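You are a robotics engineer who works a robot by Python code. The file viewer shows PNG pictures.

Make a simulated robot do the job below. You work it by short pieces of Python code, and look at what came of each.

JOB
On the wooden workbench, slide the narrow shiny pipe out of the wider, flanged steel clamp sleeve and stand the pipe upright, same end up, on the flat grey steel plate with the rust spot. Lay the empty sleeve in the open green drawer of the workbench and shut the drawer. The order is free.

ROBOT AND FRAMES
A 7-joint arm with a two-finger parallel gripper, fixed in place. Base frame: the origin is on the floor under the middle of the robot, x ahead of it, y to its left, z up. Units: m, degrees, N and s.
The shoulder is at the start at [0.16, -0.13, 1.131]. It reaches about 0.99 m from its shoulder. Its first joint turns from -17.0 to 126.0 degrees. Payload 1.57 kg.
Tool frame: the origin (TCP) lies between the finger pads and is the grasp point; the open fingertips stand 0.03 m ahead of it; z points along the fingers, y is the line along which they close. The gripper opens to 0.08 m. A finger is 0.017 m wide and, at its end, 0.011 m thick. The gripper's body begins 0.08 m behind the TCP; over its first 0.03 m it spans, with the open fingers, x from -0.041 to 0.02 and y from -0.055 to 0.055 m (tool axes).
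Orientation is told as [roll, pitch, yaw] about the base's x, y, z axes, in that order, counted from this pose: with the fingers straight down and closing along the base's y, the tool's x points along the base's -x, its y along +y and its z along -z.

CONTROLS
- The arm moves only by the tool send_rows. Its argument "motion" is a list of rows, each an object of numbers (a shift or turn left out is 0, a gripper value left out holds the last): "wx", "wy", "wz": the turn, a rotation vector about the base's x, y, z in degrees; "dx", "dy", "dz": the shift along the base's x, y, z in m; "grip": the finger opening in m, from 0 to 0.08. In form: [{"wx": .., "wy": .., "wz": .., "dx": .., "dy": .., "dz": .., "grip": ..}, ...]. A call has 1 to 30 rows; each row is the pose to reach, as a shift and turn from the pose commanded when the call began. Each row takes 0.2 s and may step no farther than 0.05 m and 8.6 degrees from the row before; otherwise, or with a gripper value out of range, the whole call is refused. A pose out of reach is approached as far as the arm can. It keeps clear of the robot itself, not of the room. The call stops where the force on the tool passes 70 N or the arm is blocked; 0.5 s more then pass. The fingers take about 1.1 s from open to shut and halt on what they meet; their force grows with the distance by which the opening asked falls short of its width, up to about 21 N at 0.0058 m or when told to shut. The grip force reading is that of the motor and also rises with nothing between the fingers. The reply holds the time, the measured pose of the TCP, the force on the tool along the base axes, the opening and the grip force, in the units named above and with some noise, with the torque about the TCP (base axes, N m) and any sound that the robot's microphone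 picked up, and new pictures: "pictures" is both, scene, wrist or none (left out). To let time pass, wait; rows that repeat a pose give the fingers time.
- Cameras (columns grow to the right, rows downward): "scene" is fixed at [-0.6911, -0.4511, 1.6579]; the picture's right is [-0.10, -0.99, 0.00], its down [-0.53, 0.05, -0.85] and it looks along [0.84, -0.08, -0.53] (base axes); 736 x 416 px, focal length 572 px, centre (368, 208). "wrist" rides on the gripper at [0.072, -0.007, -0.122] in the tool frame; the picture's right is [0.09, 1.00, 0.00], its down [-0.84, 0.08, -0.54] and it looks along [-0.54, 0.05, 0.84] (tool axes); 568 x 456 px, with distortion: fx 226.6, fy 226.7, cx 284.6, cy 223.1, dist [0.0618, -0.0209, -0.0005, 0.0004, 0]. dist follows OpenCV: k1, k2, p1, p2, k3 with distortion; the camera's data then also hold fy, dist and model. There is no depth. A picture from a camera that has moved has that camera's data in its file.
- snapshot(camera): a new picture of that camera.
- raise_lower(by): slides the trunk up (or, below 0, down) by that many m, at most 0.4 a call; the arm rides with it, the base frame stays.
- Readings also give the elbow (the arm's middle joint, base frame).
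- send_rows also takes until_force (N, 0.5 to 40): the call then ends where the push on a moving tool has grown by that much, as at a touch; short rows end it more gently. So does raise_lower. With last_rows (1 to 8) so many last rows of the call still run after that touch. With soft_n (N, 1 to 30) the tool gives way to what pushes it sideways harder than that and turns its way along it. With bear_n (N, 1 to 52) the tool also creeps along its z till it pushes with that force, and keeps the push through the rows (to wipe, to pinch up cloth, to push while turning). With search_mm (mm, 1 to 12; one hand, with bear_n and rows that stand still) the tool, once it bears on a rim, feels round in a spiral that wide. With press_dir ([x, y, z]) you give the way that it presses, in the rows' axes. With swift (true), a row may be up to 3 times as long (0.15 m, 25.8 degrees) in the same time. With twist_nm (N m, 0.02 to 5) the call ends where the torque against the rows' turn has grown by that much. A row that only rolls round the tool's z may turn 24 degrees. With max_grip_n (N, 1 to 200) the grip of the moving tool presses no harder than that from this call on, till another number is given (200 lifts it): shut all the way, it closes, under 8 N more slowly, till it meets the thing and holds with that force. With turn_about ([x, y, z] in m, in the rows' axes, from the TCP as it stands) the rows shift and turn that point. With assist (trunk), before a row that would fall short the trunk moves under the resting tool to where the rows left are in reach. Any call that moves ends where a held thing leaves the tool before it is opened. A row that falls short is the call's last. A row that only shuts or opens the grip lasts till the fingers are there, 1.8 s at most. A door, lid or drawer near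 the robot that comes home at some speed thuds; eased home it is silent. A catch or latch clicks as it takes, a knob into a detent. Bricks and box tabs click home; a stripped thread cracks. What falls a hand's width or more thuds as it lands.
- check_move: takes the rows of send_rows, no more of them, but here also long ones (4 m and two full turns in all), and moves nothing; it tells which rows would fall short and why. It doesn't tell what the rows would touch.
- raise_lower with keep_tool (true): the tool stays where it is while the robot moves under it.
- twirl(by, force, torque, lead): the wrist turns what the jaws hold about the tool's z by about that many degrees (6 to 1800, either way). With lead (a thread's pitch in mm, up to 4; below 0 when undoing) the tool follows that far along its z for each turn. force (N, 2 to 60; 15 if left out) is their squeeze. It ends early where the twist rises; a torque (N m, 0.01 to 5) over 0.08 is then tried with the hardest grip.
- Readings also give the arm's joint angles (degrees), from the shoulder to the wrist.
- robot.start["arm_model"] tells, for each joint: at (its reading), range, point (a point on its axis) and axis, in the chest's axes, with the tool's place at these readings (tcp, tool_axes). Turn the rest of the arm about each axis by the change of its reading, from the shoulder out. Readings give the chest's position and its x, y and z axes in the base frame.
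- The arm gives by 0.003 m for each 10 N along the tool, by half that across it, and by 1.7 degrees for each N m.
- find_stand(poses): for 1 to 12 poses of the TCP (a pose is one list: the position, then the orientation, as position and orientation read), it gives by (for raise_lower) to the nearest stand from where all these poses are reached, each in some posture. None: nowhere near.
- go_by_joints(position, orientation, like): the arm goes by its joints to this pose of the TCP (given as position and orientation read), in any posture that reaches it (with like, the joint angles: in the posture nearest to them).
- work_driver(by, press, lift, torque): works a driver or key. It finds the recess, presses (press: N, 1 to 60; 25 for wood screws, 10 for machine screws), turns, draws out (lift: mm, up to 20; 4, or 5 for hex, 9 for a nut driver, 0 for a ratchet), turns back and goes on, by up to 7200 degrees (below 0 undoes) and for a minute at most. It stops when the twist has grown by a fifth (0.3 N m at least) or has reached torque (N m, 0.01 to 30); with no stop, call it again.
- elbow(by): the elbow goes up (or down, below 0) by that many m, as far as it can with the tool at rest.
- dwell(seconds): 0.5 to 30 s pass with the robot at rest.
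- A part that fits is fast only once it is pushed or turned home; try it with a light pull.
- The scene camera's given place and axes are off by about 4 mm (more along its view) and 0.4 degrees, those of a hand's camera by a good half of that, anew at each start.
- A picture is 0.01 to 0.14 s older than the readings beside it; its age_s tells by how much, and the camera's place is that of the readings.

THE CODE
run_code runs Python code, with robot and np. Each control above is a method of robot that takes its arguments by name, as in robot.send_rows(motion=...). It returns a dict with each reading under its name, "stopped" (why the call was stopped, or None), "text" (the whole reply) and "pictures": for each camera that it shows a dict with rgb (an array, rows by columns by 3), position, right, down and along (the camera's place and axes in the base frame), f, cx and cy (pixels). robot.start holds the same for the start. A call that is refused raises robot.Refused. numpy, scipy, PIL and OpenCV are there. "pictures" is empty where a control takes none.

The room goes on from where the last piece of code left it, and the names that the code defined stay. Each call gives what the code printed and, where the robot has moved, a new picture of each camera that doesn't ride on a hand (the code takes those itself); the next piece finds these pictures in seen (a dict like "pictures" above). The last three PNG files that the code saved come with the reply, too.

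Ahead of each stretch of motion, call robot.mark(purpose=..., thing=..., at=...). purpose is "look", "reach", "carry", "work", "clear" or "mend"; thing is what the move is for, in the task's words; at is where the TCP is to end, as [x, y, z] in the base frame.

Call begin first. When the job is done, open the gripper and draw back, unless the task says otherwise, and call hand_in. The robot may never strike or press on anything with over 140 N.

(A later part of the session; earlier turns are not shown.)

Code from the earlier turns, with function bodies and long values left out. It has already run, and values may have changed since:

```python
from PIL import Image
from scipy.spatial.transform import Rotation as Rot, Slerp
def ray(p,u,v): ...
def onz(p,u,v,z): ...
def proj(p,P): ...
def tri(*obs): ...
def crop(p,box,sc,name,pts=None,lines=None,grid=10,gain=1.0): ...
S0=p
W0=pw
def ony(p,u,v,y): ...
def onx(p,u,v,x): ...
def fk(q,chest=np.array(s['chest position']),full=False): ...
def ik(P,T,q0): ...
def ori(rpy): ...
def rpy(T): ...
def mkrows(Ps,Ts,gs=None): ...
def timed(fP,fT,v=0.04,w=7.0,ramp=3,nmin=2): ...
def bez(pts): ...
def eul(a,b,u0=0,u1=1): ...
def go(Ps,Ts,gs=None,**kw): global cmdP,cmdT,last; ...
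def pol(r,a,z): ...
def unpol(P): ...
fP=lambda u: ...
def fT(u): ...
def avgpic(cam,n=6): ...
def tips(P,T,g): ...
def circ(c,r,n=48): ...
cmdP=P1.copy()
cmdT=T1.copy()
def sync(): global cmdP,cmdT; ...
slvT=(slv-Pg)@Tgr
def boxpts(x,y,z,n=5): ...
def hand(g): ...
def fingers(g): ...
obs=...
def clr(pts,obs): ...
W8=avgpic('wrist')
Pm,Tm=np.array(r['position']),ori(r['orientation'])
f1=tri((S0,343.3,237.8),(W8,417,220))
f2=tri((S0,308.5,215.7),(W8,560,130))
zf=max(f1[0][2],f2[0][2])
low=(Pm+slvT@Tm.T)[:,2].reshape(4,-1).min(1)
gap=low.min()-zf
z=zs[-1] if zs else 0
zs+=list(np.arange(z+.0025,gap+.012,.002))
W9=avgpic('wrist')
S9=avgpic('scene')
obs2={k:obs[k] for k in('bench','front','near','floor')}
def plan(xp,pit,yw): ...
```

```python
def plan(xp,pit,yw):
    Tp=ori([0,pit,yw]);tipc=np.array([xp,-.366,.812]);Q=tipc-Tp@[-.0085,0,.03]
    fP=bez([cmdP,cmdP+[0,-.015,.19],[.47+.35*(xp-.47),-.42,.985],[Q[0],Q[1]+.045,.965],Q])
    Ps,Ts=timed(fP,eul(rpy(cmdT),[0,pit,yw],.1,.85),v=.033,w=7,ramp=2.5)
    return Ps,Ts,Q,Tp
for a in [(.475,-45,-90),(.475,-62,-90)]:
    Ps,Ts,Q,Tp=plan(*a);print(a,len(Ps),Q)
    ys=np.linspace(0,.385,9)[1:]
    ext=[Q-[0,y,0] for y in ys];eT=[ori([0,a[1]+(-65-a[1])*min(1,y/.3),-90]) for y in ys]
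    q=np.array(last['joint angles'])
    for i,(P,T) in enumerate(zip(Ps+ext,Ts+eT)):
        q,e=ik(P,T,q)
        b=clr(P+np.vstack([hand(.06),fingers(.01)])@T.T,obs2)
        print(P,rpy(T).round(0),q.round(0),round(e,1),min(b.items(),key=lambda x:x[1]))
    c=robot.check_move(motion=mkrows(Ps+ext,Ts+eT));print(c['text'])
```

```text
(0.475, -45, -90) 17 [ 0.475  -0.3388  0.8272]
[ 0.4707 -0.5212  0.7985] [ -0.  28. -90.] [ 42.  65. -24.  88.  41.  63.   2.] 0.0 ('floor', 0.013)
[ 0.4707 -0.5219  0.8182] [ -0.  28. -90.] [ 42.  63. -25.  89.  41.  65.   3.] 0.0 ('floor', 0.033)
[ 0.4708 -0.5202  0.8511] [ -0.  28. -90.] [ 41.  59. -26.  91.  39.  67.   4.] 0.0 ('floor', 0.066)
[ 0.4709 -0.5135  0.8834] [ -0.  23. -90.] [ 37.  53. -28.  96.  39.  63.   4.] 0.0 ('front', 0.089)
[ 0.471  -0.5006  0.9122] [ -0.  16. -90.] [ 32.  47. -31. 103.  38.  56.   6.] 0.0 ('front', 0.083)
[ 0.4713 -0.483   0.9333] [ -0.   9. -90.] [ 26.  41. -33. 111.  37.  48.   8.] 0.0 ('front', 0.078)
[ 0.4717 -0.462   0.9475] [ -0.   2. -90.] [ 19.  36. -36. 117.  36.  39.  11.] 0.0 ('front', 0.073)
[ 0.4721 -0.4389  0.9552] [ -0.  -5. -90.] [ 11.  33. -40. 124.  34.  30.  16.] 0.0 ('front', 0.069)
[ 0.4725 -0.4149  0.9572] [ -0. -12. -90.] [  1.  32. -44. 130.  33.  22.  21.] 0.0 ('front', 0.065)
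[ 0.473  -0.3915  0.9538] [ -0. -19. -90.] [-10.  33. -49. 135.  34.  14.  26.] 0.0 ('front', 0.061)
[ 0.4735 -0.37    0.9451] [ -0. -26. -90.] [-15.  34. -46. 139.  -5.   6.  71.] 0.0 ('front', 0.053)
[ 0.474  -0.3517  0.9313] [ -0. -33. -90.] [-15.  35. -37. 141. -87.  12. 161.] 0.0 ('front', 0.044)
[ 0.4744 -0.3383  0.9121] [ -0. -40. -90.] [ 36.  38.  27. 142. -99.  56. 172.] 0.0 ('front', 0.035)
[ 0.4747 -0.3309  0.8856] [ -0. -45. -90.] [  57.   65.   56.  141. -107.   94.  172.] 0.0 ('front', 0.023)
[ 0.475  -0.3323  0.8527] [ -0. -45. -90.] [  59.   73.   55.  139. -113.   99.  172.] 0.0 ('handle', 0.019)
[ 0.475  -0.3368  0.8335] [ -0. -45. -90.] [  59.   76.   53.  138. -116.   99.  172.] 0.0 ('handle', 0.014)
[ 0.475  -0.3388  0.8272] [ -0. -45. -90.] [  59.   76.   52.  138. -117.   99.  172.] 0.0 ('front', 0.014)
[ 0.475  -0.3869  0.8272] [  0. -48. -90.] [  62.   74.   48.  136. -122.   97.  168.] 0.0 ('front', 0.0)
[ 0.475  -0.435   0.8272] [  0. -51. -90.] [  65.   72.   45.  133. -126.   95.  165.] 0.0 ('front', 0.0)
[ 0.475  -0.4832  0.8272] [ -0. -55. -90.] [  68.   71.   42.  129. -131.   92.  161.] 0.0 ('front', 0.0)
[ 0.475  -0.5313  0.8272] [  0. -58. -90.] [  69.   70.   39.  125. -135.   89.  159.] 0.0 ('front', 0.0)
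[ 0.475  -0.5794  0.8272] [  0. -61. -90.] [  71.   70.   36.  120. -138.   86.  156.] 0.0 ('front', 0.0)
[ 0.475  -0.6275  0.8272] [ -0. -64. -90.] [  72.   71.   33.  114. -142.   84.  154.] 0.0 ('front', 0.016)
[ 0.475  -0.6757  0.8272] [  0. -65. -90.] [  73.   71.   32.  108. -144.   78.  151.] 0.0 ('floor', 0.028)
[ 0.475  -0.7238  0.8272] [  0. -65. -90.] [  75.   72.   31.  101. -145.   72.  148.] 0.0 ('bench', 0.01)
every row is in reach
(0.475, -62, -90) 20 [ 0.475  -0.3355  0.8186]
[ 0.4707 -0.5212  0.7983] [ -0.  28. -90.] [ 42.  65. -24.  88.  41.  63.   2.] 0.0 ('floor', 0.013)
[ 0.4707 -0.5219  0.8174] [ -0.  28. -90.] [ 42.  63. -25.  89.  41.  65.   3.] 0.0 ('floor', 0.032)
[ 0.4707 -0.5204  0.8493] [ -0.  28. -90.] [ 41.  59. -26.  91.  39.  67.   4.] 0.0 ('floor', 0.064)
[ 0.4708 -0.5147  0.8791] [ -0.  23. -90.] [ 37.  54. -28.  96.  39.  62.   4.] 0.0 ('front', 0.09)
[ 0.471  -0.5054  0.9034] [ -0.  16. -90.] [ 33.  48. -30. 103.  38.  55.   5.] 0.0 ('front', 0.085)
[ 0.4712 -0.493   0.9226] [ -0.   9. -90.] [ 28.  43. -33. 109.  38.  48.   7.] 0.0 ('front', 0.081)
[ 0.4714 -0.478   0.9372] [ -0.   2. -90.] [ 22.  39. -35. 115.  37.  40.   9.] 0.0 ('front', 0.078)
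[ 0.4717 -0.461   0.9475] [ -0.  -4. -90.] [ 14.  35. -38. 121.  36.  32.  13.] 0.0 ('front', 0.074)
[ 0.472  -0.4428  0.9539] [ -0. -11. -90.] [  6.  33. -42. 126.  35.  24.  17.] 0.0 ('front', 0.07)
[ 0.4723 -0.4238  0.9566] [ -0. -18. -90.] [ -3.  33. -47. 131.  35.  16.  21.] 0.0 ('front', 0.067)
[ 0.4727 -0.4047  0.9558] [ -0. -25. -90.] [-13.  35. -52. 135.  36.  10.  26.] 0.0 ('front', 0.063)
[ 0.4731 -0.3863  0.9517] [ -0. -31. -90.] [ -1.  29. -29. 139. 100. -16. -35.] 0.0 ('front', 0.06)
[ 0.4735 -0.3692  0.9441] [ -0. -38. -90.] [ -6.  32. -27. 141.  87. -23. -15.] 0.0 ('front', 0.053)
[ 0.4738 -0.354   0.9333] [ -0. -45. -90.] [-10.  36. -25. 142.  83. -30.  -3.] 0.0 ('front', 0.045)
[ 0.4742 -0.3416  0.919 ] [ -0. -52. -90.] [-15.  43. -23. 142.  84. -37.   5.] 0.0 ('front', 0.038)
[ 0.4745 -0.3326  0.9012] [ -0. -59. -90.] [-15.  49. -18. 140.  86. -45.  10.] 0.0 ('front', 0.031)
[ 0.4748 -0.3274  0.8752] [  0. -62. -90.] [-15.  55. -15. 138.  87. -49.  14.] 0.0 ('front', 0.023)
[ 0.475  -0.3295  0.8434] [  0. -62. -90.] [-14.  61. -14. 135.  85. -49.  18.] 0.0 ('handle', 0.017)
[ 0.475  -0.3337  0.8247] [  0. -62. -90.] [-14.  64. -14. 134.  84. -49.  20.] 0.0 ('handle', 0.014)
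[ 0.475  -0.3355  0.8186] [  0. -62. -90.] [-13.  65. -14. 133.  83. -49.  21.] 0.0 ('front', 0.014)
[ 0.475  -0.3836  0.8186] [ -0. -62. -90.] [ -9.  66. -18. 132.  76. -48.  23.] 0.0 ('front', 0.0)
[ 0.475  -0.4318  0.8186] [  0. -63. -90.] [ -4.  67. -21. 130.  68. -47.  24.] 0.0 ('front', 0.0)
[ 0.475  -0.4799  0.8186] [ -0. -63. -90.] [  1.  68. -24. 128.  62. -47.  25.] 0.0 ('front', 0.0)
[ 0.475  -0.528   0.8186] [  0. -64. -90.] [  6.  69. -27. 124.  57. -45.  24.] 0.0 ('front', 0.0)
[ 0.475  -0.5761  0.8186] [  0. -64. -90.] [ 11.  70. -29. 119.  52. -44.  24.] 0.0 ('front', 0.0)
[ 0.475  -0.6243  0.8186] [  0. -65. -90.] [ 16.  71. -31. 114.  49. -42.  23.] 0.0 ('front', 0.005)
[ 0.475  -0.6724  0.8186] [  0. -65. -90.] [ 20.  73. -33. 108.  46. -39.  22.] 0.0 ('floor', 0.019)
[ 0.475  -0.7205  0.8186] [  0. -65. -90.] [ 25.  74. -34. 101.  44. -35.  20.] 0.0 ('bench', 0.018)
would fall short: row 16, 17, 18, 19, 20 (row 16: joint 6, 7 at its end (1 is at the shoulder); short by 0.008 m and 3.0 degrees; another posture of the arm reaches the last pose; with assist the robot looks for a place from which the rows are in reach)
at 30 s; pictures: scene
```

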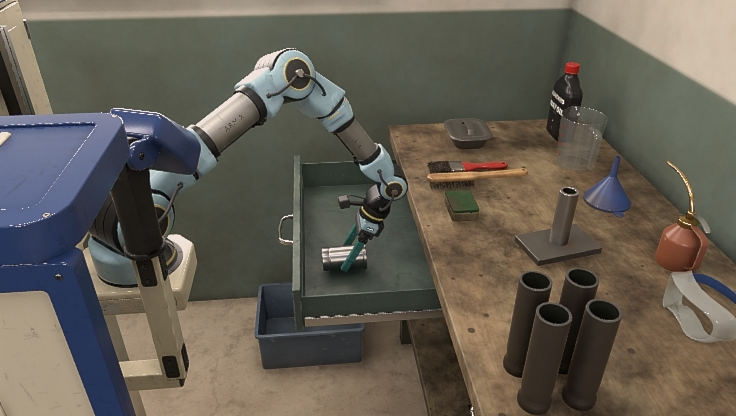

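```python
def plan(xp,pit,yw):
    Tp=ori([0,pit,yw]);tipc=np.array([xp,-.360,.806]);Q=tipc-Tp@[-.0085,0,.03]
    fP=bez([cmdP,cmdP+[0,-.015,.19],[.47+.5*(Q[0]-.47),-.43,.99],[Q[0]+.005,Q[1]+.04,.97],Q])
    Ps,Ts=timed(fP,eul(rpy(cmdT),[0,pit,yw],.1,.85),v=.035,w=7,ramp=2.5)
    return Ps,Ts,Q,Tp,tipc
obs2['handle']=([.505,-.38,.795],[.648,-.336,.812])
for a in [(.70,-58,-60),(.70,-58,-68),(.70,-55,-52)]:
    Ps,Ts,Q,Tp,tipc=plan(*a);print(a,len(Ps),Q)
    ys=np.linspace(0,.39,9)[1:]
    eT=[ori([0,a[1]+(-67-a[1])*min(1,y/.3),a[2]+(-82-a[2])*min(1,y/.3)]) for y in ys]
    ext=[tipc-[0,y,0]-T@[-.0085,0,.03] for y,T in zip(ys,eT)]
    q=np.array(last['joint angles'])
    for i,(P,T) in enumerate(zip(Ps+ext,Ts+eT)):
        q,e=ik(P,T,q)
        b=clr(P+np.vstack([hand(.06),fingers(.0)])@T.T,obs2)
        if i>5:print(P,rpy(T).round(0),q.round(0),round(e,1),min(b.items(),key=lambda x:x[1]))
    print(robot.check_move(motion=mkrows(Ps+ext,Ts+eT))['text'])
    for sg in(1,-1):
        n=30-len(Ps);rT=[Tp@Rot.from_euler('z',sg*30*(k+1),degrees=True).as_matrix() for k in range(n)]
        print(sg,robot.check_move(motion=mkrows(Ps+[Q]*n,Ts+rT))['text'][:130])
```

```text
(0.7, -58, -60) 20 [ 0.685  -0.3341  0.8147]
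[ 0.5219 -0.4797  0.94  ] [ -0.   3. -81.] [ 20.  41. -33. 107.  34.  44.   8.] 0.0 ('front', 0.08)
[ 0.5384 -0.4634  0.9504] [ -0.  -3. -79.] [ 14.  39. -35. 111.  32.  37.  11.] 0.0 ('front', 0.076)
[ 0.556  -0.4457  0.9568] [ -0. -10. -77.] [  7.  37. -37. 114.  31.  30.  14.] 0.0 ('front', 0.073)
[ 0.5741 -0.4271  0.9595] [ -0. -16. -75.] [ -0.  37. -40. 117.  31.  23.  17.] 0.0 ('front', 0.069)
[ 0.5924 -0.4083  0.9587] [ -0. -23. -72.] [ -8.  39. -43. 119.  30.  16.  20.] 0.0 ('front', 0.066)
[ 0.6104 -0.39    0.9543] [ -0. -29. -70.] [-15.  41. -45. 121.  31.   9.  22.] 0.0 ('front', 0.062)
[ 0.6275 -0.3727  0.9465] [ -0. -36. -68.] [-15.  41. -39. 122. -65.   5. 120.] 0.1 ('front', 0.055)
[ 0.6433 -0.3572  0.9352] [ -0. -42. -66.] [  -9.   41.  -25.  123. -104.   19.  159.] 0.0 ('front', 0.046)
[ 0.6573 -0.3442  0.9204] [ -0. -48. -63.] [  -9.   44.  -21.  123. -114.   28.  171.] 0.0 ('front', 0.036)
[ 0.669  -0.3345  0.9017] [ -0. -55. -61.] [   0.   47.   -6.  123. -118.   46.  172.] 0.0 ('front', 0.028)
[ 0.679  -0.3283  0.8749] [  0. -58. -60.] [   7.   53.    2.  120. -121.   56.  172.] 0.0 ('front', 0.021)
[ 0.6845 -0.3289  0.8414] [  0. -58. -60.] [  10.   58.    6.  117. -123.   59.  172.] 0.0 ('front', 0.02)
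[ 0.6852 -0.3325  0.8213] [  0. -58. -60.] [  12.   61.    8.  116. -124.   62.  172.] 0.0 ('front', 0.016)
[ 0.685  -0.3341  0.8147] [  0. -58. -60.] [  13.   62.    9.  115. -125.   62.  172.] 0.0 ('front', 0.015)
[ 0.6866 -0.3817  0.8139] [  0. -59. -64.] [  16.   63.    7.  112. -125.   61.  171.] 0.0 ('front', 0.0)
[ 0.6882 -0.4295  0.8131] [  0. -61. -67.] [  19.   64.    5.  108. -125.   59.  170.] 0.0 ('front', 0.0)
[ 0.6899 -0.4774  0.8124] [ -0. -62. -71.] [  21.   66.    3.  103. -124.   58.  168.] 0.0 ('front', 0.0)
[ 0.6917 -0.5255  0.8116] [  0. -64. -74.] [  24.   68.    1.   97. -122.   56.  165.] 0.0 ('front', 0.0)
[ 0.6935 -0.5736  0.8108] [  0. -65. -78.] [  26.   71.   -0.   90. -119.   54.  161.] 0.0 ('front', 0.0)
[ 0.6954 -0.6219  0.81  ] [ -0. -67. -81.] [  29.   74.   -1.   82. -116.   53.  156.] 0.0 ('front', 0.0)
[ 0.6957 -0.6706  0.8099] [  0. -67. -82.] [  32.   76.   -2.   75. -115.   49.  152.] 0.0 ('floor', 0.006)
[ 0.6957 -0.7194  0.8099] [  0. -67. -82.] [  36.   79.   -3.   67. -115.   45.  148.] 0.0 ('floor', 0.006)
every row is in reach
1 would fall short: row 23, 24, 25, 26, 27, 28 (row 23: joint 5, 7 at its end (1 is at the shoulder); short by 0.002 m and 33.0 degr
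-1 every row is in reach
(0.7, -58, -68) 20 [ 0.6888 -0.3322  0.8147]
[ 0.5226 -0.4798  0.9398] [ -0.   3. -84.] [ 20.  42. -34. 107.  34.  45.  10.] 0.0 ('front', 0.08)
[ 0.5394 -0.4633  0.9503] [ -0.  -3. -82.] [ 13.  39. -36. 111.  33.  38.  13.] 0.0 ('front', 0.077)
[ 0.5574 -0.4453  0.9568] [ -0. -10. -80.] [  6.  38. -39. 114.  32.  31.  17.] 0.0 ('front', 0.073)
[ 0.576  -0.4265  0.9595] [ -0. -16. -79.] [ -2.  39. -42. 116.  31.  25.  21.] 0.0 ('front', 0.069)
[ 0.5948 -0.4074  0.9586] [ -0. -23. -77.] [-11.  41. -46. 118.  31.  19.  25.] 0.0 ('front', 0.066)
[ 0.6131 -0.3888  0.9542] [ -0. -29. -75.] [-15.  42. -44. 119.  15.  12.  44.] 0.0 ('front', 0.062)
[ 0.6306 -0.3712  0.9463] [ -0. -36. -74.] [-15.  42. -38. 120. -46.  10. 107.] 0.0 ('front', 0.055)
[ 0.6468 -0.3555  0.9348] [ -0. -42. -72.] [-15.  44. -32. 120. -82.  17. 146.] 0.0 ('front', 0.046)
[ 0.661  -0.3424  0.9197] [ -0. -49. -70.] [-15.  47. -27. 119. -96.  26. 161.] 0.0 ('front', 0.036)
[ 0.6729 -0.3326  0.9008] [ -0. -55. -69.] [ -15.   52.  -23.  118. -102.   34.  170.] 0.0 ('front', 0.029)
[ 0.683  -0.3264  0.8737] [  0. -58. -68.] [  -9.   55.  -14.  116. -105.   44.  172.] 0.0 ('front', 0.022)
[ 0.6883 -0.3271  0.8409] [  0. -58. -68.] [  -2.   59.   -6.  113. -108.   50.  172.] 0.0 ('front', 0.021)
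[ 0.6889 -0.3307  0.8212] [  0. -58. -68.] [   2.   61.   -1.  111. -110.   54.  172.] 0.0 ('front', 0.017)
[ 0.6888 -0.3322  0.8147] [  0. -58. -68.] [   3.   62.    0.  110. -111.   55.  172.] 0.0 ('front', 0.016)
[ 0.6898 -0.3804  0.8139] [ -0. -59. -70.] [   7.   64.   -2.  108. -113.   54.  172.] 0.0 ('front', 0.0)
[ 0.6909 -0.4285  0.8131] [  0. -61. -73.] [  10.   65.   -4.  105. -114.   53.  171.] 0.0 ('front', 0.0)
[ 0.692  -0.4768  0.8124] [  0. -62. -75.] [  13.   67.   -6.  100. -114.   51.  169.] 0.0 ('front', 0.0)
[ 0.6932 -0.5251  0.8116] [  0. -64. -77.] [  16.   69.   -8.   95. -114.   50.  167.] 0.0 ('front', 0.0)
[ 0.6943 -0.5735  0.8108] [  0. -65. -79.] [  19.   71.   -9.   89. -112.   48.  164.] 0.0 ('front', 0.0)
[ 0.6955 -0.6219  0.81  ] [  0. -67. -82.] [  23.   74.  -11.   82. -110.   47.  160.] 0.0 ('front', 0.0)
[ 0.6957 -0.6706  0.8099] [  0. -67. -82.] [  26.   77.  -12.   75. -110.   43.  156.] 0.0 ('floor', 0.006)
[ 0.6957 -0.7194  0.8099] [  0. -67. -82.] [  31.   80.  -12.   67. -109.   39.  151.] 0.0 ('floor', 0.006)
every row is in reach
1 would fall short: row 23, 24, 25, 26, 27 (row 23: joint 5, 6, 7 at its end (1 is at the shoulder); short by 0.002 m and 34.0 degre
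-1 every row is in reach
(0.7, -55, -52) 20 [ 0.6819 -0.3368  0.8162]
[ 0.5211 -0.4801  0.94  ] [ -0.   4. -79.] [ 21.  42. -33. 107.  33.  45.   7.] 0.0 ('front', 0.079)
[ 0.5373 -0.4639  0.9503] [ -0.  -2. -76.] [ 15.  39. -34. 110.  32.  38.   8.] 0.0 ('front', 0.076)
[ 0.5545 -0.4464  0.9568] [ -0.  -8. -73.] [  9.  37. -35. 114.  31.  31.  10.] 0.0 ('front', 0.073)
[ 0.5724 -0.4281  0.9596] [ -0. -15. -71.] [  3.  36. -37. 117.  30.  24.  12.] 0.0 ('front', 0.069)
[ 0.5904 -0.4096  0.9588] [ -0. -21. -68.] [ -3.  36. -39. 120.  30.  16.  14.] 0.0 ('front', 0.066)
[ 0.6081 -0.3915  0.9546] [ -0. -27. -65.] [ -9.  38. -40. 122.  31.   8.  15.] 0.0 ('front', 0.062)
[ 0.6249 -0.3745  0.947 ] [ -0. -33. -62.] [-14.  40. -40. 124.  32.  -0.  17.] 0.0 ('front', 0.055)
[ 0.6405 -0.3593  0.9359] [ -0. -39. -59.] [-15.  42. -36. 125.  40. -10.  10.] 0.0 ('front', 0.046)
[ 0.6543 -0.3466  0.9212] [ -0. -46. -56.] [-15.  45. -32. 126.  40. -21.  11.] 0.0 ('front', 0.035)
[ 0.6659 -0.337   0.9029] [ -0. -52. -53.] [-15.  50. -29. 126.  39. -31.  15.] 0.0 ('front', 0.027)
[ 0.6758 -0.3309  0.8765] [  0. -55. -52.] [-15.  55. -26. 124.  40. -37.  17.] 0.0 ('front', 0.02)
[ 0.6814 -0.3315  0.843 ] [  0. -55. -52.] [-14.  60. -25. 121.  40. -39.  19.] 0.0 ('front', 0.018)
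[ 0.682  -0.3352  0.8229] [  0. -55. -52.] [-13.  63. -24. 120.  39. -40.  20.] 0.0 ('front', 0.015)
[ 0.6819 -0.3368  0.8162] [  0. -55. -52.] [-12.  63. -24. 119.  39. -40.  20.] 0.0 ('front', 0.013)
[ 0.6837 -0.3838  0.8152] [ -0. -57. -57.] [-10.  66. -26. 116.  42. -38.  20.] 0.0 ('front', 0.0)
[ 0.6858 -0.431   0.8142] [  0. -59. -62.] [ -7.  68. -28. 111.  45. -36.  18.] 0.0 ('front', 0.0)
[ 0.688  -0.4784  0.8132] [ -0. -61. -67.] [ -4.  71. -31. 105.  51. -33.  16.] 0.0 ('front', 0.0)
[ 0.6903 -0.526   0.8122] [  0. -63. -71.] [ -2.  75. -34.  99.  58. -30.  11.] 0.0 ('front', 0.0)
[ 0.6928 -0.5739  0.8111] [  0. -65. -76.] [  1.  78. -37.  91.  70. -27.   2.] 0.0 ('front', 0.0)
[ 0.6953 -0.6219  0.8101] [ -0. -67. -81.] [  7.  81. -35.  82.  82. -28. -12.] 0.0 ('front', 0.0)
[ 0.6957 -0.6706  0.8099] [  0. -67. -82.] [ 13.  83. -36.  75.  85. -27. -18.] 0.0 ('floor', 0.006)
[ 0.6957 -0.7194  0.8099] [  0. -67. -82.] [ 19.  85. -35.  67.  87. -25. -24.] 0.0 ('floor', 0.006)
every row is in reach
1 every row is in reach
-1 would fall short: row 25, 26, 27, 28, 29, 30 (row 25: joint 1, 5 at its end (1 is at the shoulder); short by 0.001 m and 53.0 degr
at 30 s; pictures: scene
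```

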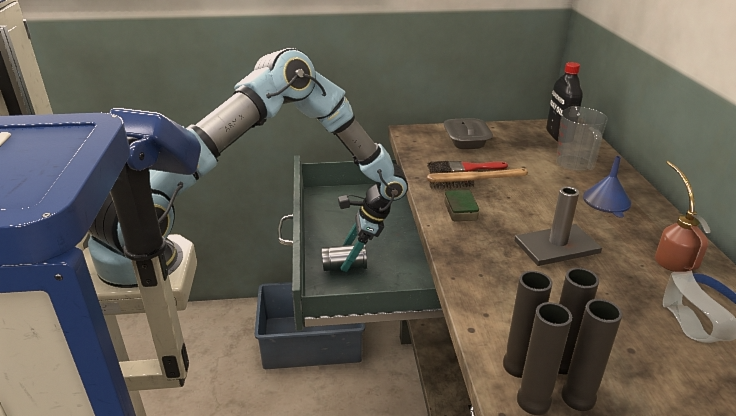

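```python
def plan(xp,pit,yw):
    Tp=ori([0,pit,yw]);tipc=np.array([xp,-.358,.806]);Q=tipc-Tp@[-.0085,0,.03]
    fP=bez([cmdP,cmdP+[0,-.015,.19],[.47+.5*(Q[0]-.47),-.43,.99],[Q[0]+.005,Q[1]+.04,.97],Q])
    o=rpy(cmdT);k=lambda u,a,b:np.clip((u-a)/(b-a),0,1)
    fT=lambda u:ori([o[0]*(1-u),o[1]+(pit-o[1])*k(u,.1,.85),o[2]+(yw-o[2])*k(u,.1,.66)])
    Ps,Ts=timed(fP,fT,v=.035,w=7.2,ramp=2.5)
    return Ps,Ts,Q,Tp,tipc
Ps,Ts,Q,Tp,tipc=plan(.695,-55,-52)
c0=robot.check_move(motion=mkrows(Ps,Ts))['text']
n=5;rT=[Tp@Rot.from_euler('z',30*(k+1),degrees=True).as_matrix() for k in range(n)]
c1=robot.check_move(motion=mkrows(Ps+[Q]*n,Ts+rT))['text']
print(len(Ps),c0,c1,[min(clr(P+np.vstack([hand(.06),fingers(.0)])@T.T,obs2).values()) for P,T in zip(Ps,Ts)])
if c0.startswith('every') and c1.startswith('every'):
    robot.mark(purpose='clear',thing='empty clamp sleeve',at=cmdP.tolist())
    r=go([cmdP],[cmdT],[0.08])
    robot.mark(purpose='reach',thing='front of the green drawer',at=Q.tolist())
    r=go(Ps,Ts,[None]*5+[0.0]*(len(Ps)-5))
    W10=avgpic('wrist');S10=avgpic('scene')
    crop(W10,(0,0,568,456),2,'a.png',grid=50,gain=1.5)
    crop(S10,(180,120,465,340),4,'b.png',gain=1.4)
```

```text
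20 every row is in reach every row is in reach [0.013, 0.034, 0.067, 0.09, 0.085, 0.082, 0.079, 0.076, 0.073, 0.069, 0.067, 0.064, 0.058, 0.049, 0.038, 0.029, 0.021, 0.02, 0.017, 0.015]
time: 30.8
position: [0.4692, -0.5185, 0.7926]
orientation: [-0.2, 27.8, -90.2]
wrist_force: [0.4, -0.3, -0.2]
mean force: [0.0, -0.1, -1.77]
moment: [-0.03, -0.02, 0.0]
gripper_width: 0.0798
gripper_force: 0.0
joint angles: [41.9, 65.2, -24.0, 88.6, 41.5, 62.9, 2.1]
elbow: [0.431, -0.394, 1.2707]
joints allow a turn about the tool's z of: [180.0, -250.0]
trunk travel left (down, up): [-0.706, 0.084]
chest position: [0.1601, -0.0001, 1.1306]
chest axes: [[1.0, 0.0, -0.0005], [0.0, 1.0, 0.0005], [0.0005, -0.0005, 1.0]]
time: 35.8
position: [0.6755, -0.3342, 0.8177]
orientation: [-0.5, -54.8, -51.6]
wrist_force: [-0.3, 0.6, 0.2]
moment: [-0.01, 0.0, 0.02]
gripper_width: 0.0001
gripper_force: 16.6
joint angles: [-1.2, 59.8, -10.6, 120.6, 42.9, -48.3, 7.8]
elbow: [0.5269, -0.1305, 1.2988]
joints allow a turn about the tool's z of: [250.0, -190.0]
trunk travel left (down, up): [-0.706, 0.084]
chest position: [0.1608, -0.0006, 1.1309]
chest axes: [[1.0, 0.0, -0.0006], [0.0, 1.0, -0.0001], [0.0006, 0.0001, 1.0]]
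at 36 s; pictures: scene, a.png, b.png
```

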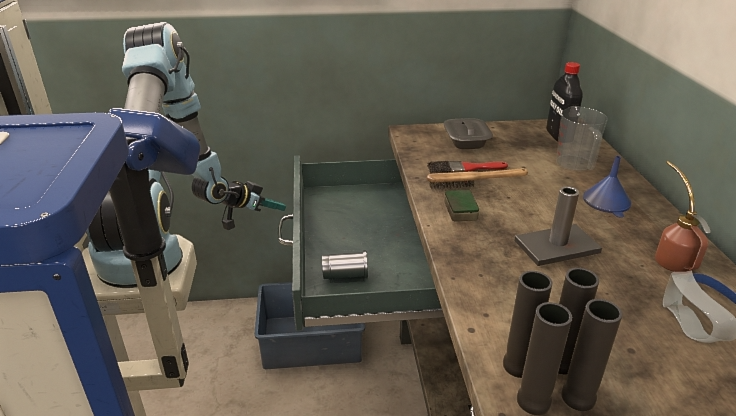

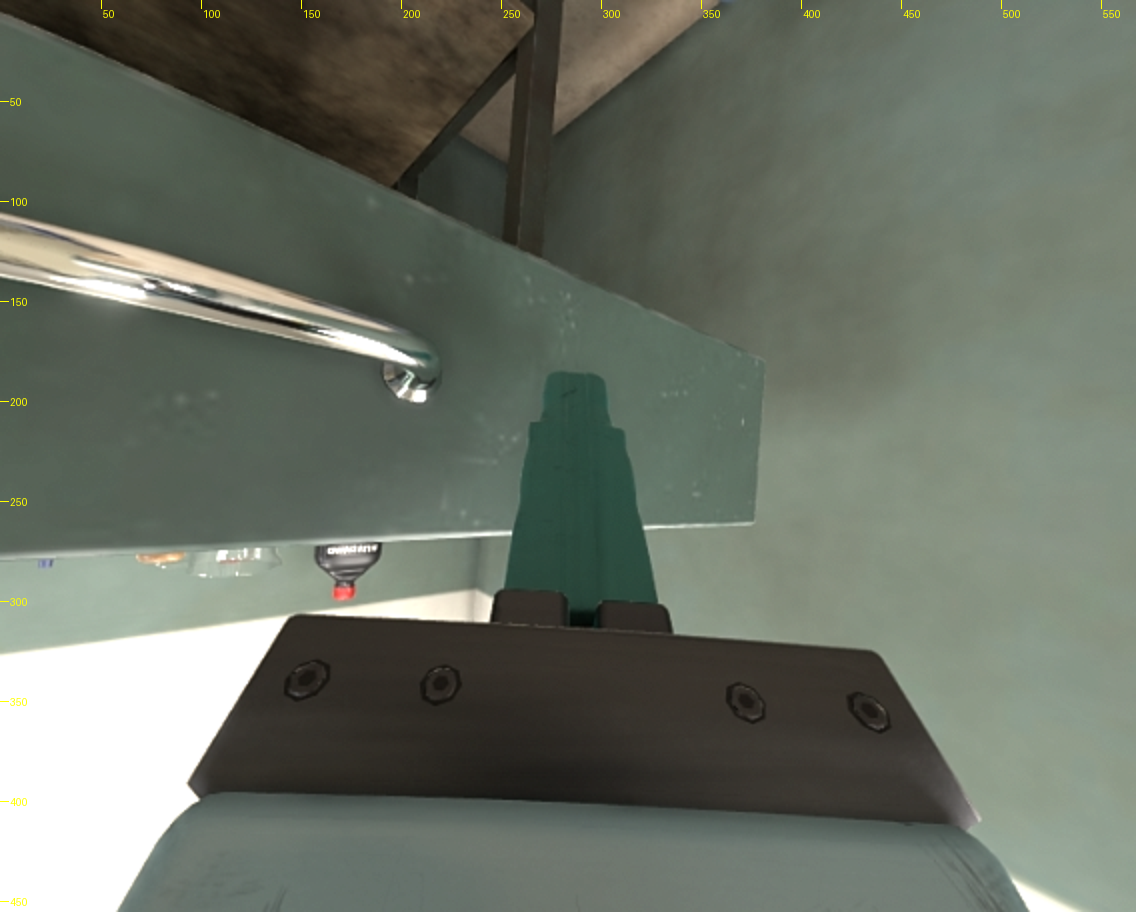

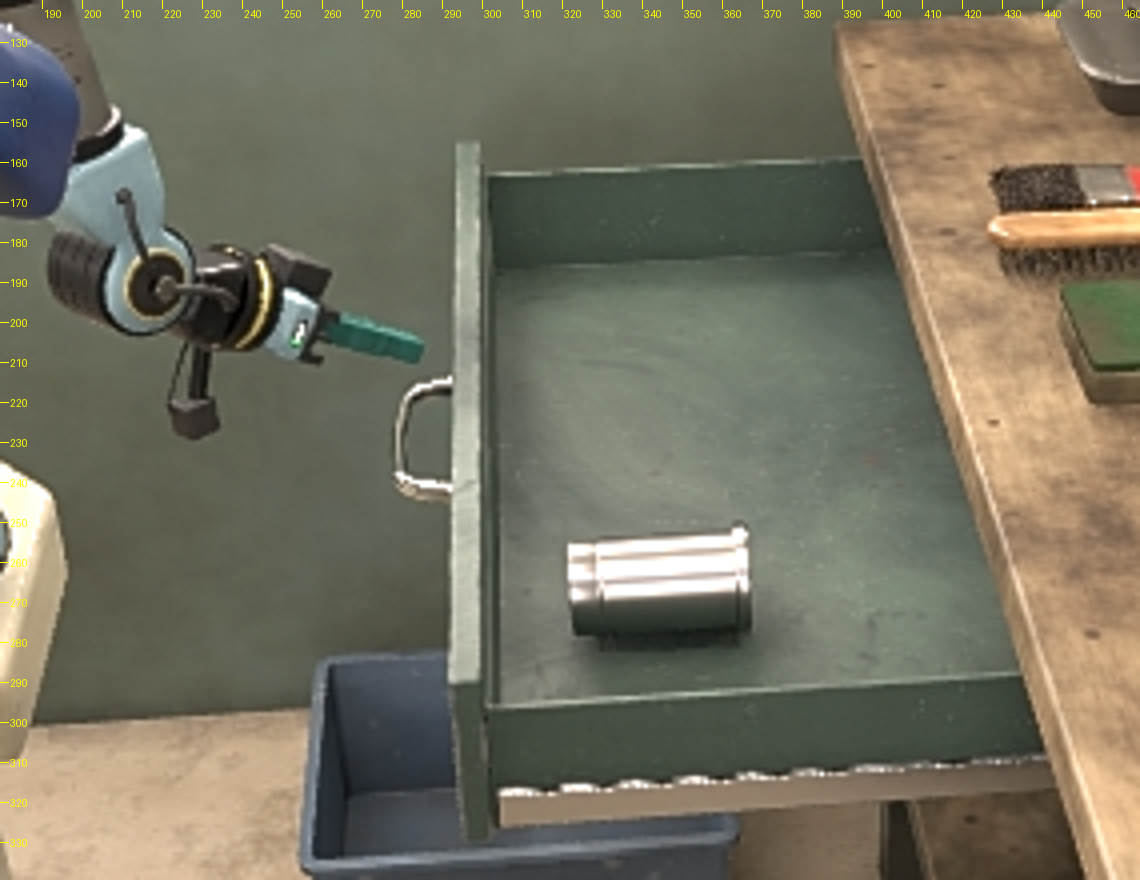

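```python
sync();o=rpy(cmdT);tip0=cmdP+cmdT@[-.0085,0,.03];print(tip0)
st=[.005,.008,.007,.007,.01,.013]+[.016]*15+[.012,.008,.005]
ys=np.cumsum(st);print(len(ys),ys[-1])
oe=np.array([0,-67,-80.])
Ts=[ori(o+(oe-o)*y/ys[-1]) for y in ys]
Ps=[tip0-[0,y,0]-T@[-.0085,0,.03] for y,T in zip(ys,Ts)]
c=robot.check_move(motion=mkrows(Ps+[Ps[-1]-[0,.09,0]],Ts+[Ts[-1]]))['text'];print(c)
if c.startswith('every'):
    robot.mark(purpose='work',thing='green drawer, pushed shut',at=(Ps[-1]-[0,.055,0]).tolist())
    r=go(Ps,Ts)
    W11=avgpic('wrist');S11=avgpic('scene')
    crop(W11,(0,0,568,456),2,'a.png',grid=50,gain=1.5)
    crop(S11,(265,120,485,340),5,'b.png',gain=1.4)
```

```text
[ 0.6936 -0.3574  0.8074]
24 0.31500000000000017
every row is in reach
time: 40.9
position: [0.6883, -0.6403, 0.8122]
orientation: [0.0, -66.7, -79.8]
wrist_force: [1.1, 2.9, -3.2]
moment: [0.09, 0.0, 0.02]
gripper_width: 0.0001
gripper_force: 16.7
joint angles: [16.8, 76.1, -23.0, 82.5, 70.2, -37.0, -12.9]
elbow: [0.5366, -0.26, 1.1911]
joints allow a turn about the tool's z of: [250.0, -360.0]
trunk travel left (down, up): [-0.706, 0.084]
chest position: [0.161, -0.0009, 1.1308]
chest axes: [[1.0, 0.0, -0.0008], [0.0, 1.0, 0.0002], [0.0008, -0.0002, 1.0]]
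at 41 s; pictures: scene, a.png, b.png
```

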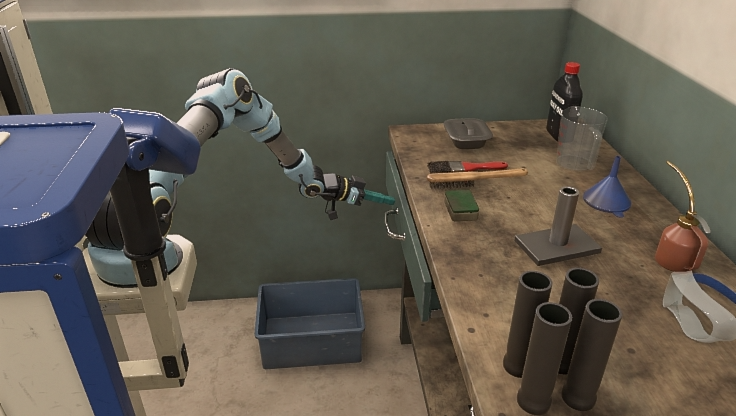

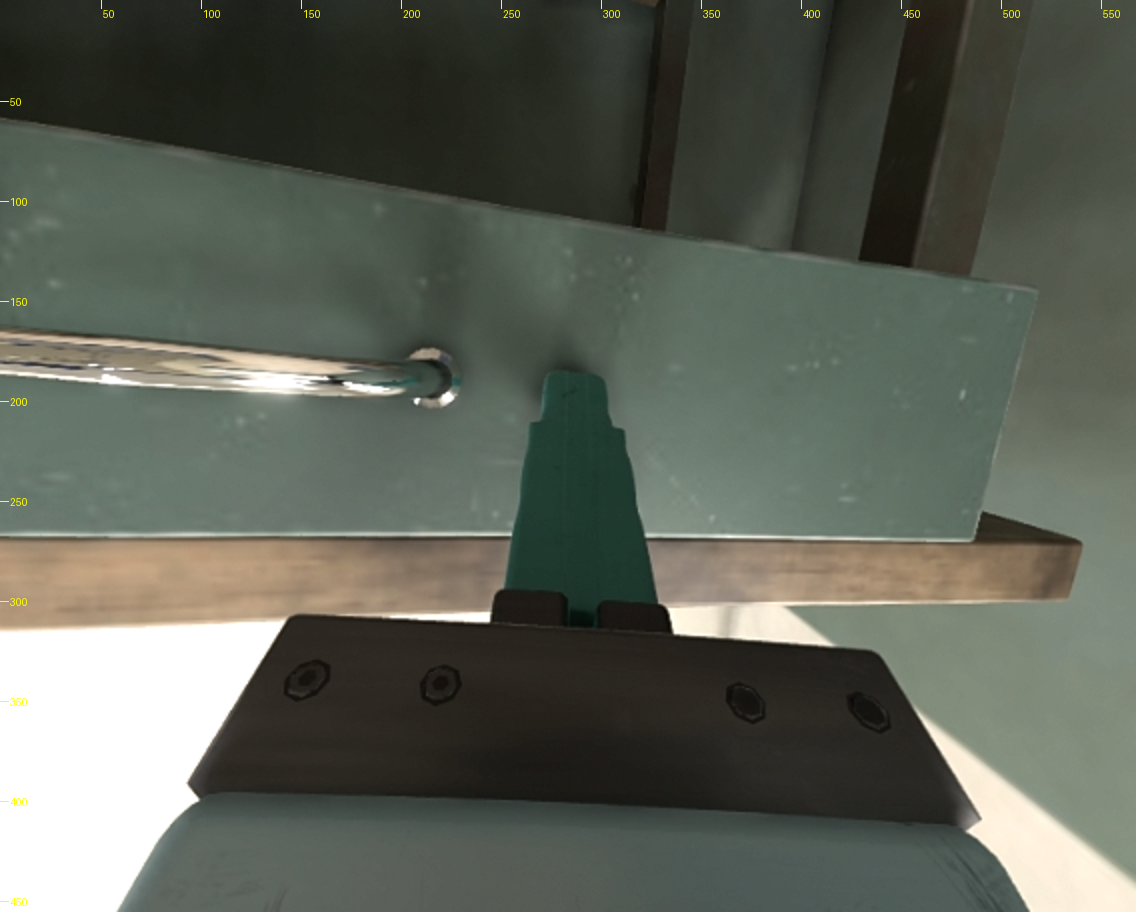

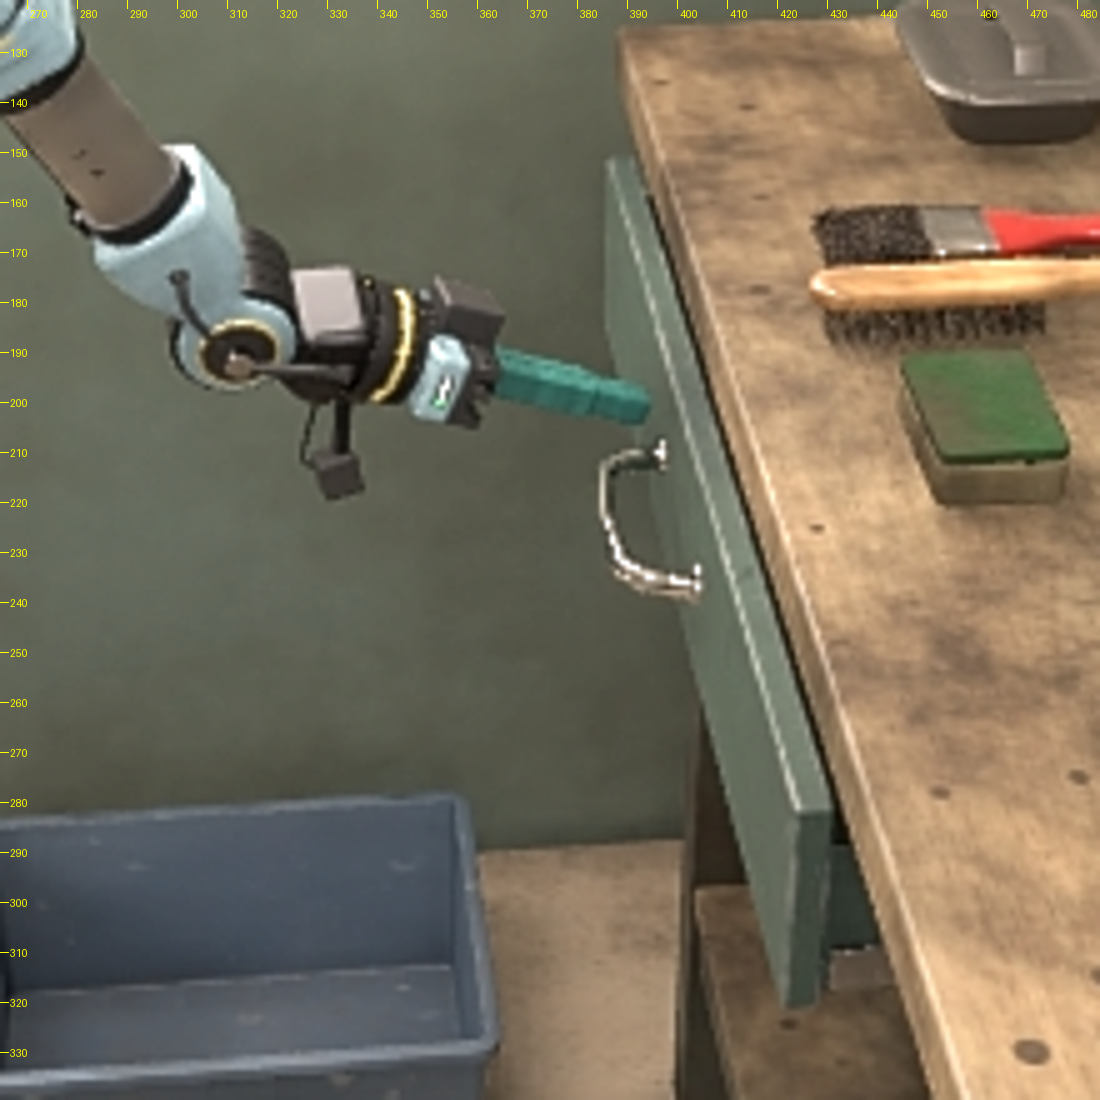

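```python
ys=np.arange(1,21)*.004
r=go([cmdP-[0,y,0] for y in ys],[cmdT]*len(ys),until_force=14)
print('tip',cmdP+cmdT@[-.0085,0,.03])
W12=avgpic('wrist');S12=avgpic('scene')
crop(W12,(0,0,568,456),2,'a.png',grid=50,gain=1.5)
crop(S12,(265,120,485,340),5,'b.png',gain=1.4)
```

```text
time: 45.6
position: [0.6879, -0.7127, 0.8114]
orientation: [-0.2, -66.8, -80.1]
wrist_force: [-0.9, 3.2, 0.8]
moment: [-0.03, 0.0, -0.03]
gripper_width: 0.0001
gripper_force: 16.1
joint angles: [23.8, 79.8, -24.0, 71.3, 71.7, -32.2, -19.5]
elbow: [0.522, -0.3057, 1.1674]
joints allow a turn about the tool's z of: [250.0, -160.0]
trunk travel left (down, up): [-0.706, 0.084]
chest position: [0.1608, -0.001, 1.1309]
chest axes: [[1.0, -0.0001, -0.0006], [0.0001, 1.0, 0.0002], [0.0006, -0.0002, 1.0]]
heard: click
stopped in row 20: the force on the tool changed by as much as was asked; the commanded pose now lies on the row's line, as far along as the tool got
STOPPED stopped in row 20: the force on the tool changed by as much as was asked; the commanded pose now lies on the row's line, as far along as the tool got
tip [ 0.6931 -0.7432  0.8074]
at 46 s; pictures: scene, a.png, b.png
```

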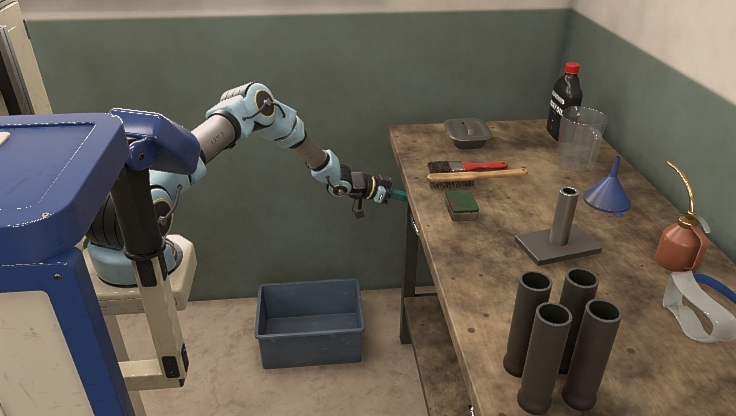

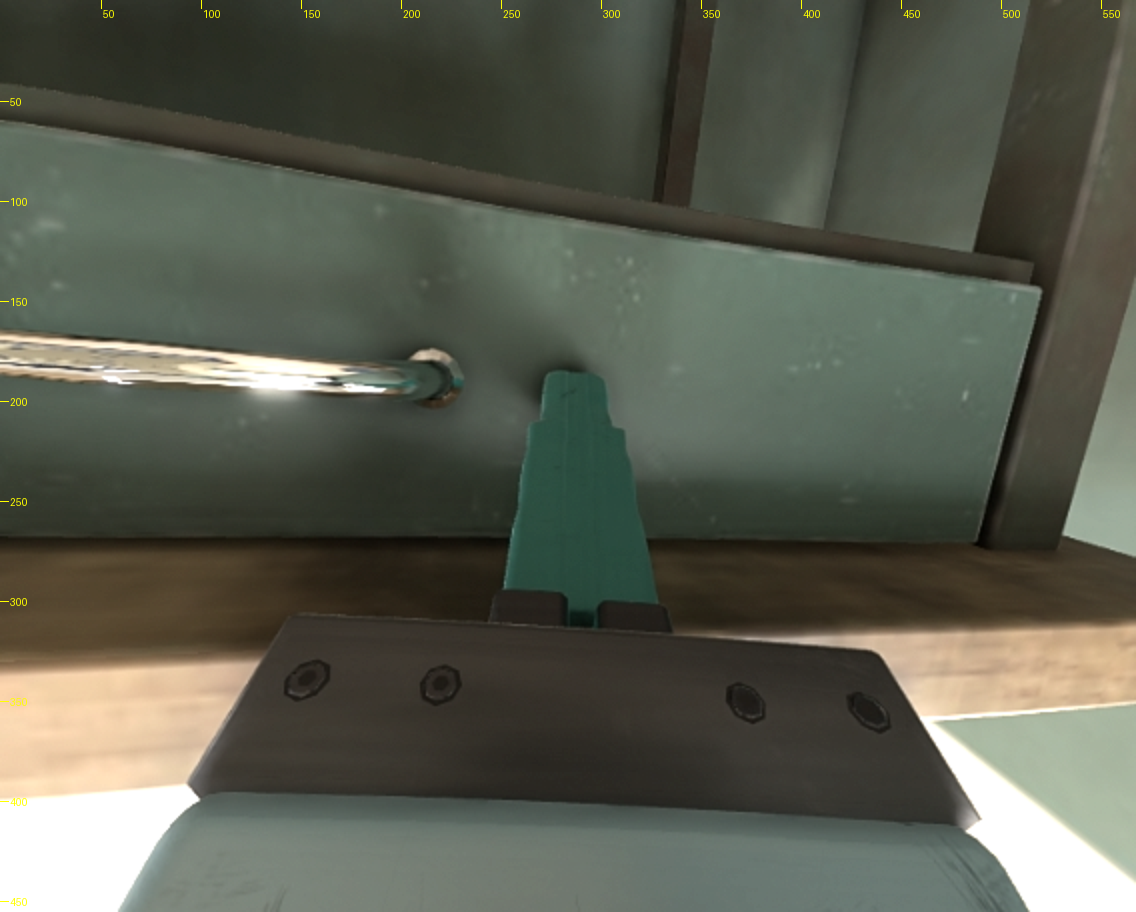

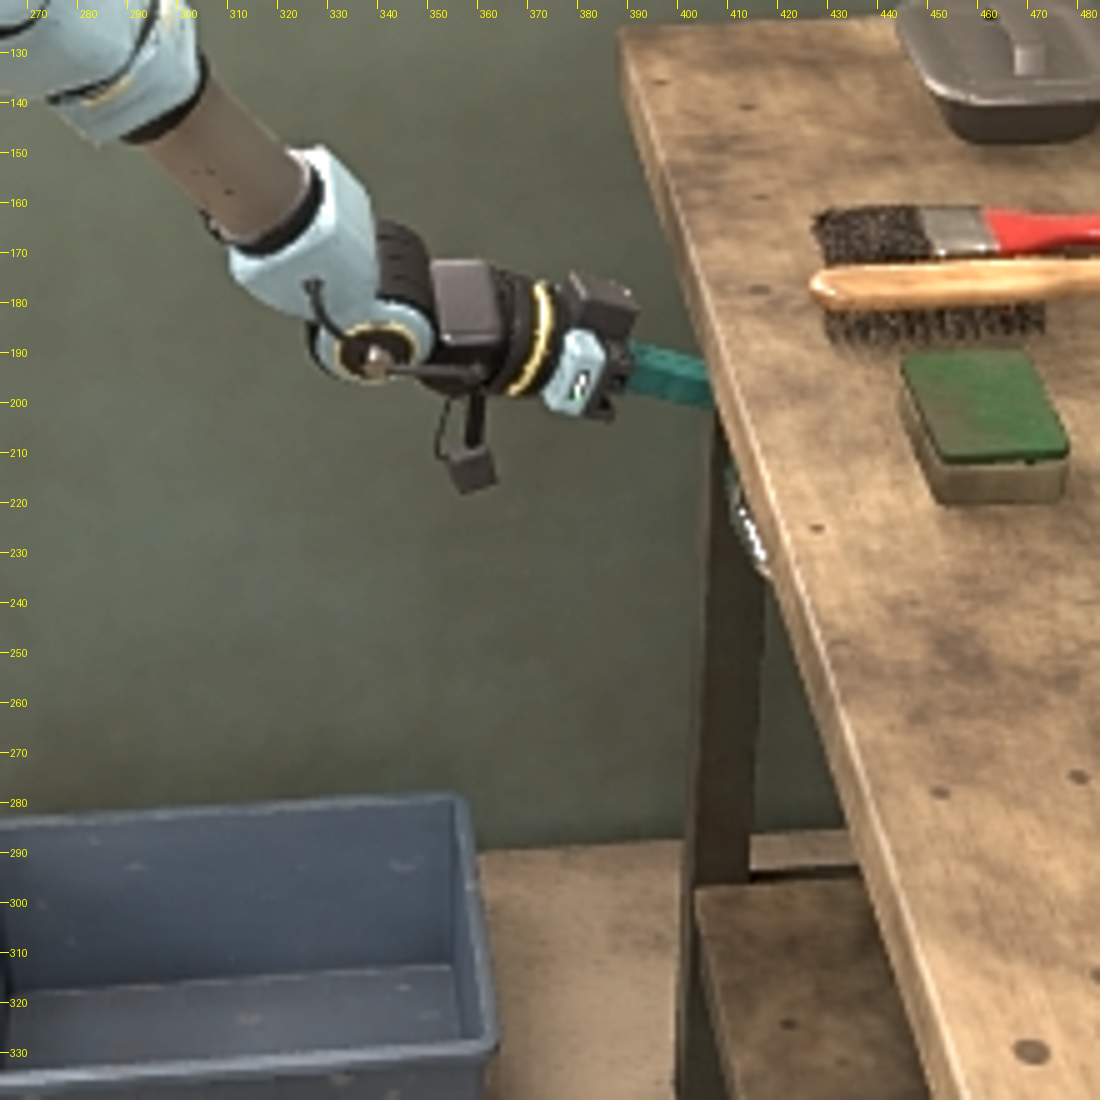

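```python
E=cmdP+[-.02,.18,.07]
robot.mark(purpose='clear',thing='green drawer',at=E.tolist())
Ps,Ts=timed(bez([cmdP,cmdP+[0,.09,.015],E]),lambda u:cmdT,v=.032,ramp=2)
gs=[0.08 if P[1]-cmdP[1]>.075 else None for P in Ps]
r=go(Ps,Ts,gs)
W13=avgpic('wrist');S13=avgpic('scene')
crop(W13,(0,0,568,456),2,'a.png',grid=50,gain=1.5)
cs=[circ([.302,-.977,.915],.0197),circ([.302,-.977,1.044],.0197)]
crop(S13,(380,50,736,416),3,'b.png',gain=1.3,grid=50,pts=np.vstack([proj(S13,c)[::4] for c in cs]))
d=np.abs(S13['rgb'].astype(int)-S0['rgb'].astype(int)).max(2)
Image.fromarray(np.clip(d*4,0,255).astype(np.uint8)).resize((1472,832)).save('c.png')
```

```text
time: 47.8
position: [0.6676, -0.5319, 0.8817]
orientation: [0.0, -66.9, -79.9]
wrist_force: [-0.1, 0.6, 0.1]
moment: [0.02, -0.02, 0.04]
gripper_width: 0.0802
gripper_force: 0.0
joint angles: [7.2, 62.2, -20.4, 102.8, 71.0, -44.0, -9.7]
elbow: [0.53, -0.1891, 1.2861]
joints allow a turn about the tool's z of: [250.0, -180.0]
trunk travel left (down, up): [-0.706, 0.084]
chest position: [0.1608, -0.0008, 1.1309]
chest axes: [[1.0, 0.0, -0.0006], [0.0, 1.0, 0.0001], [0.0006, -0.0001, 1.0]]
at 48 s; pictures: scene, a.png, b.png, c.png
```

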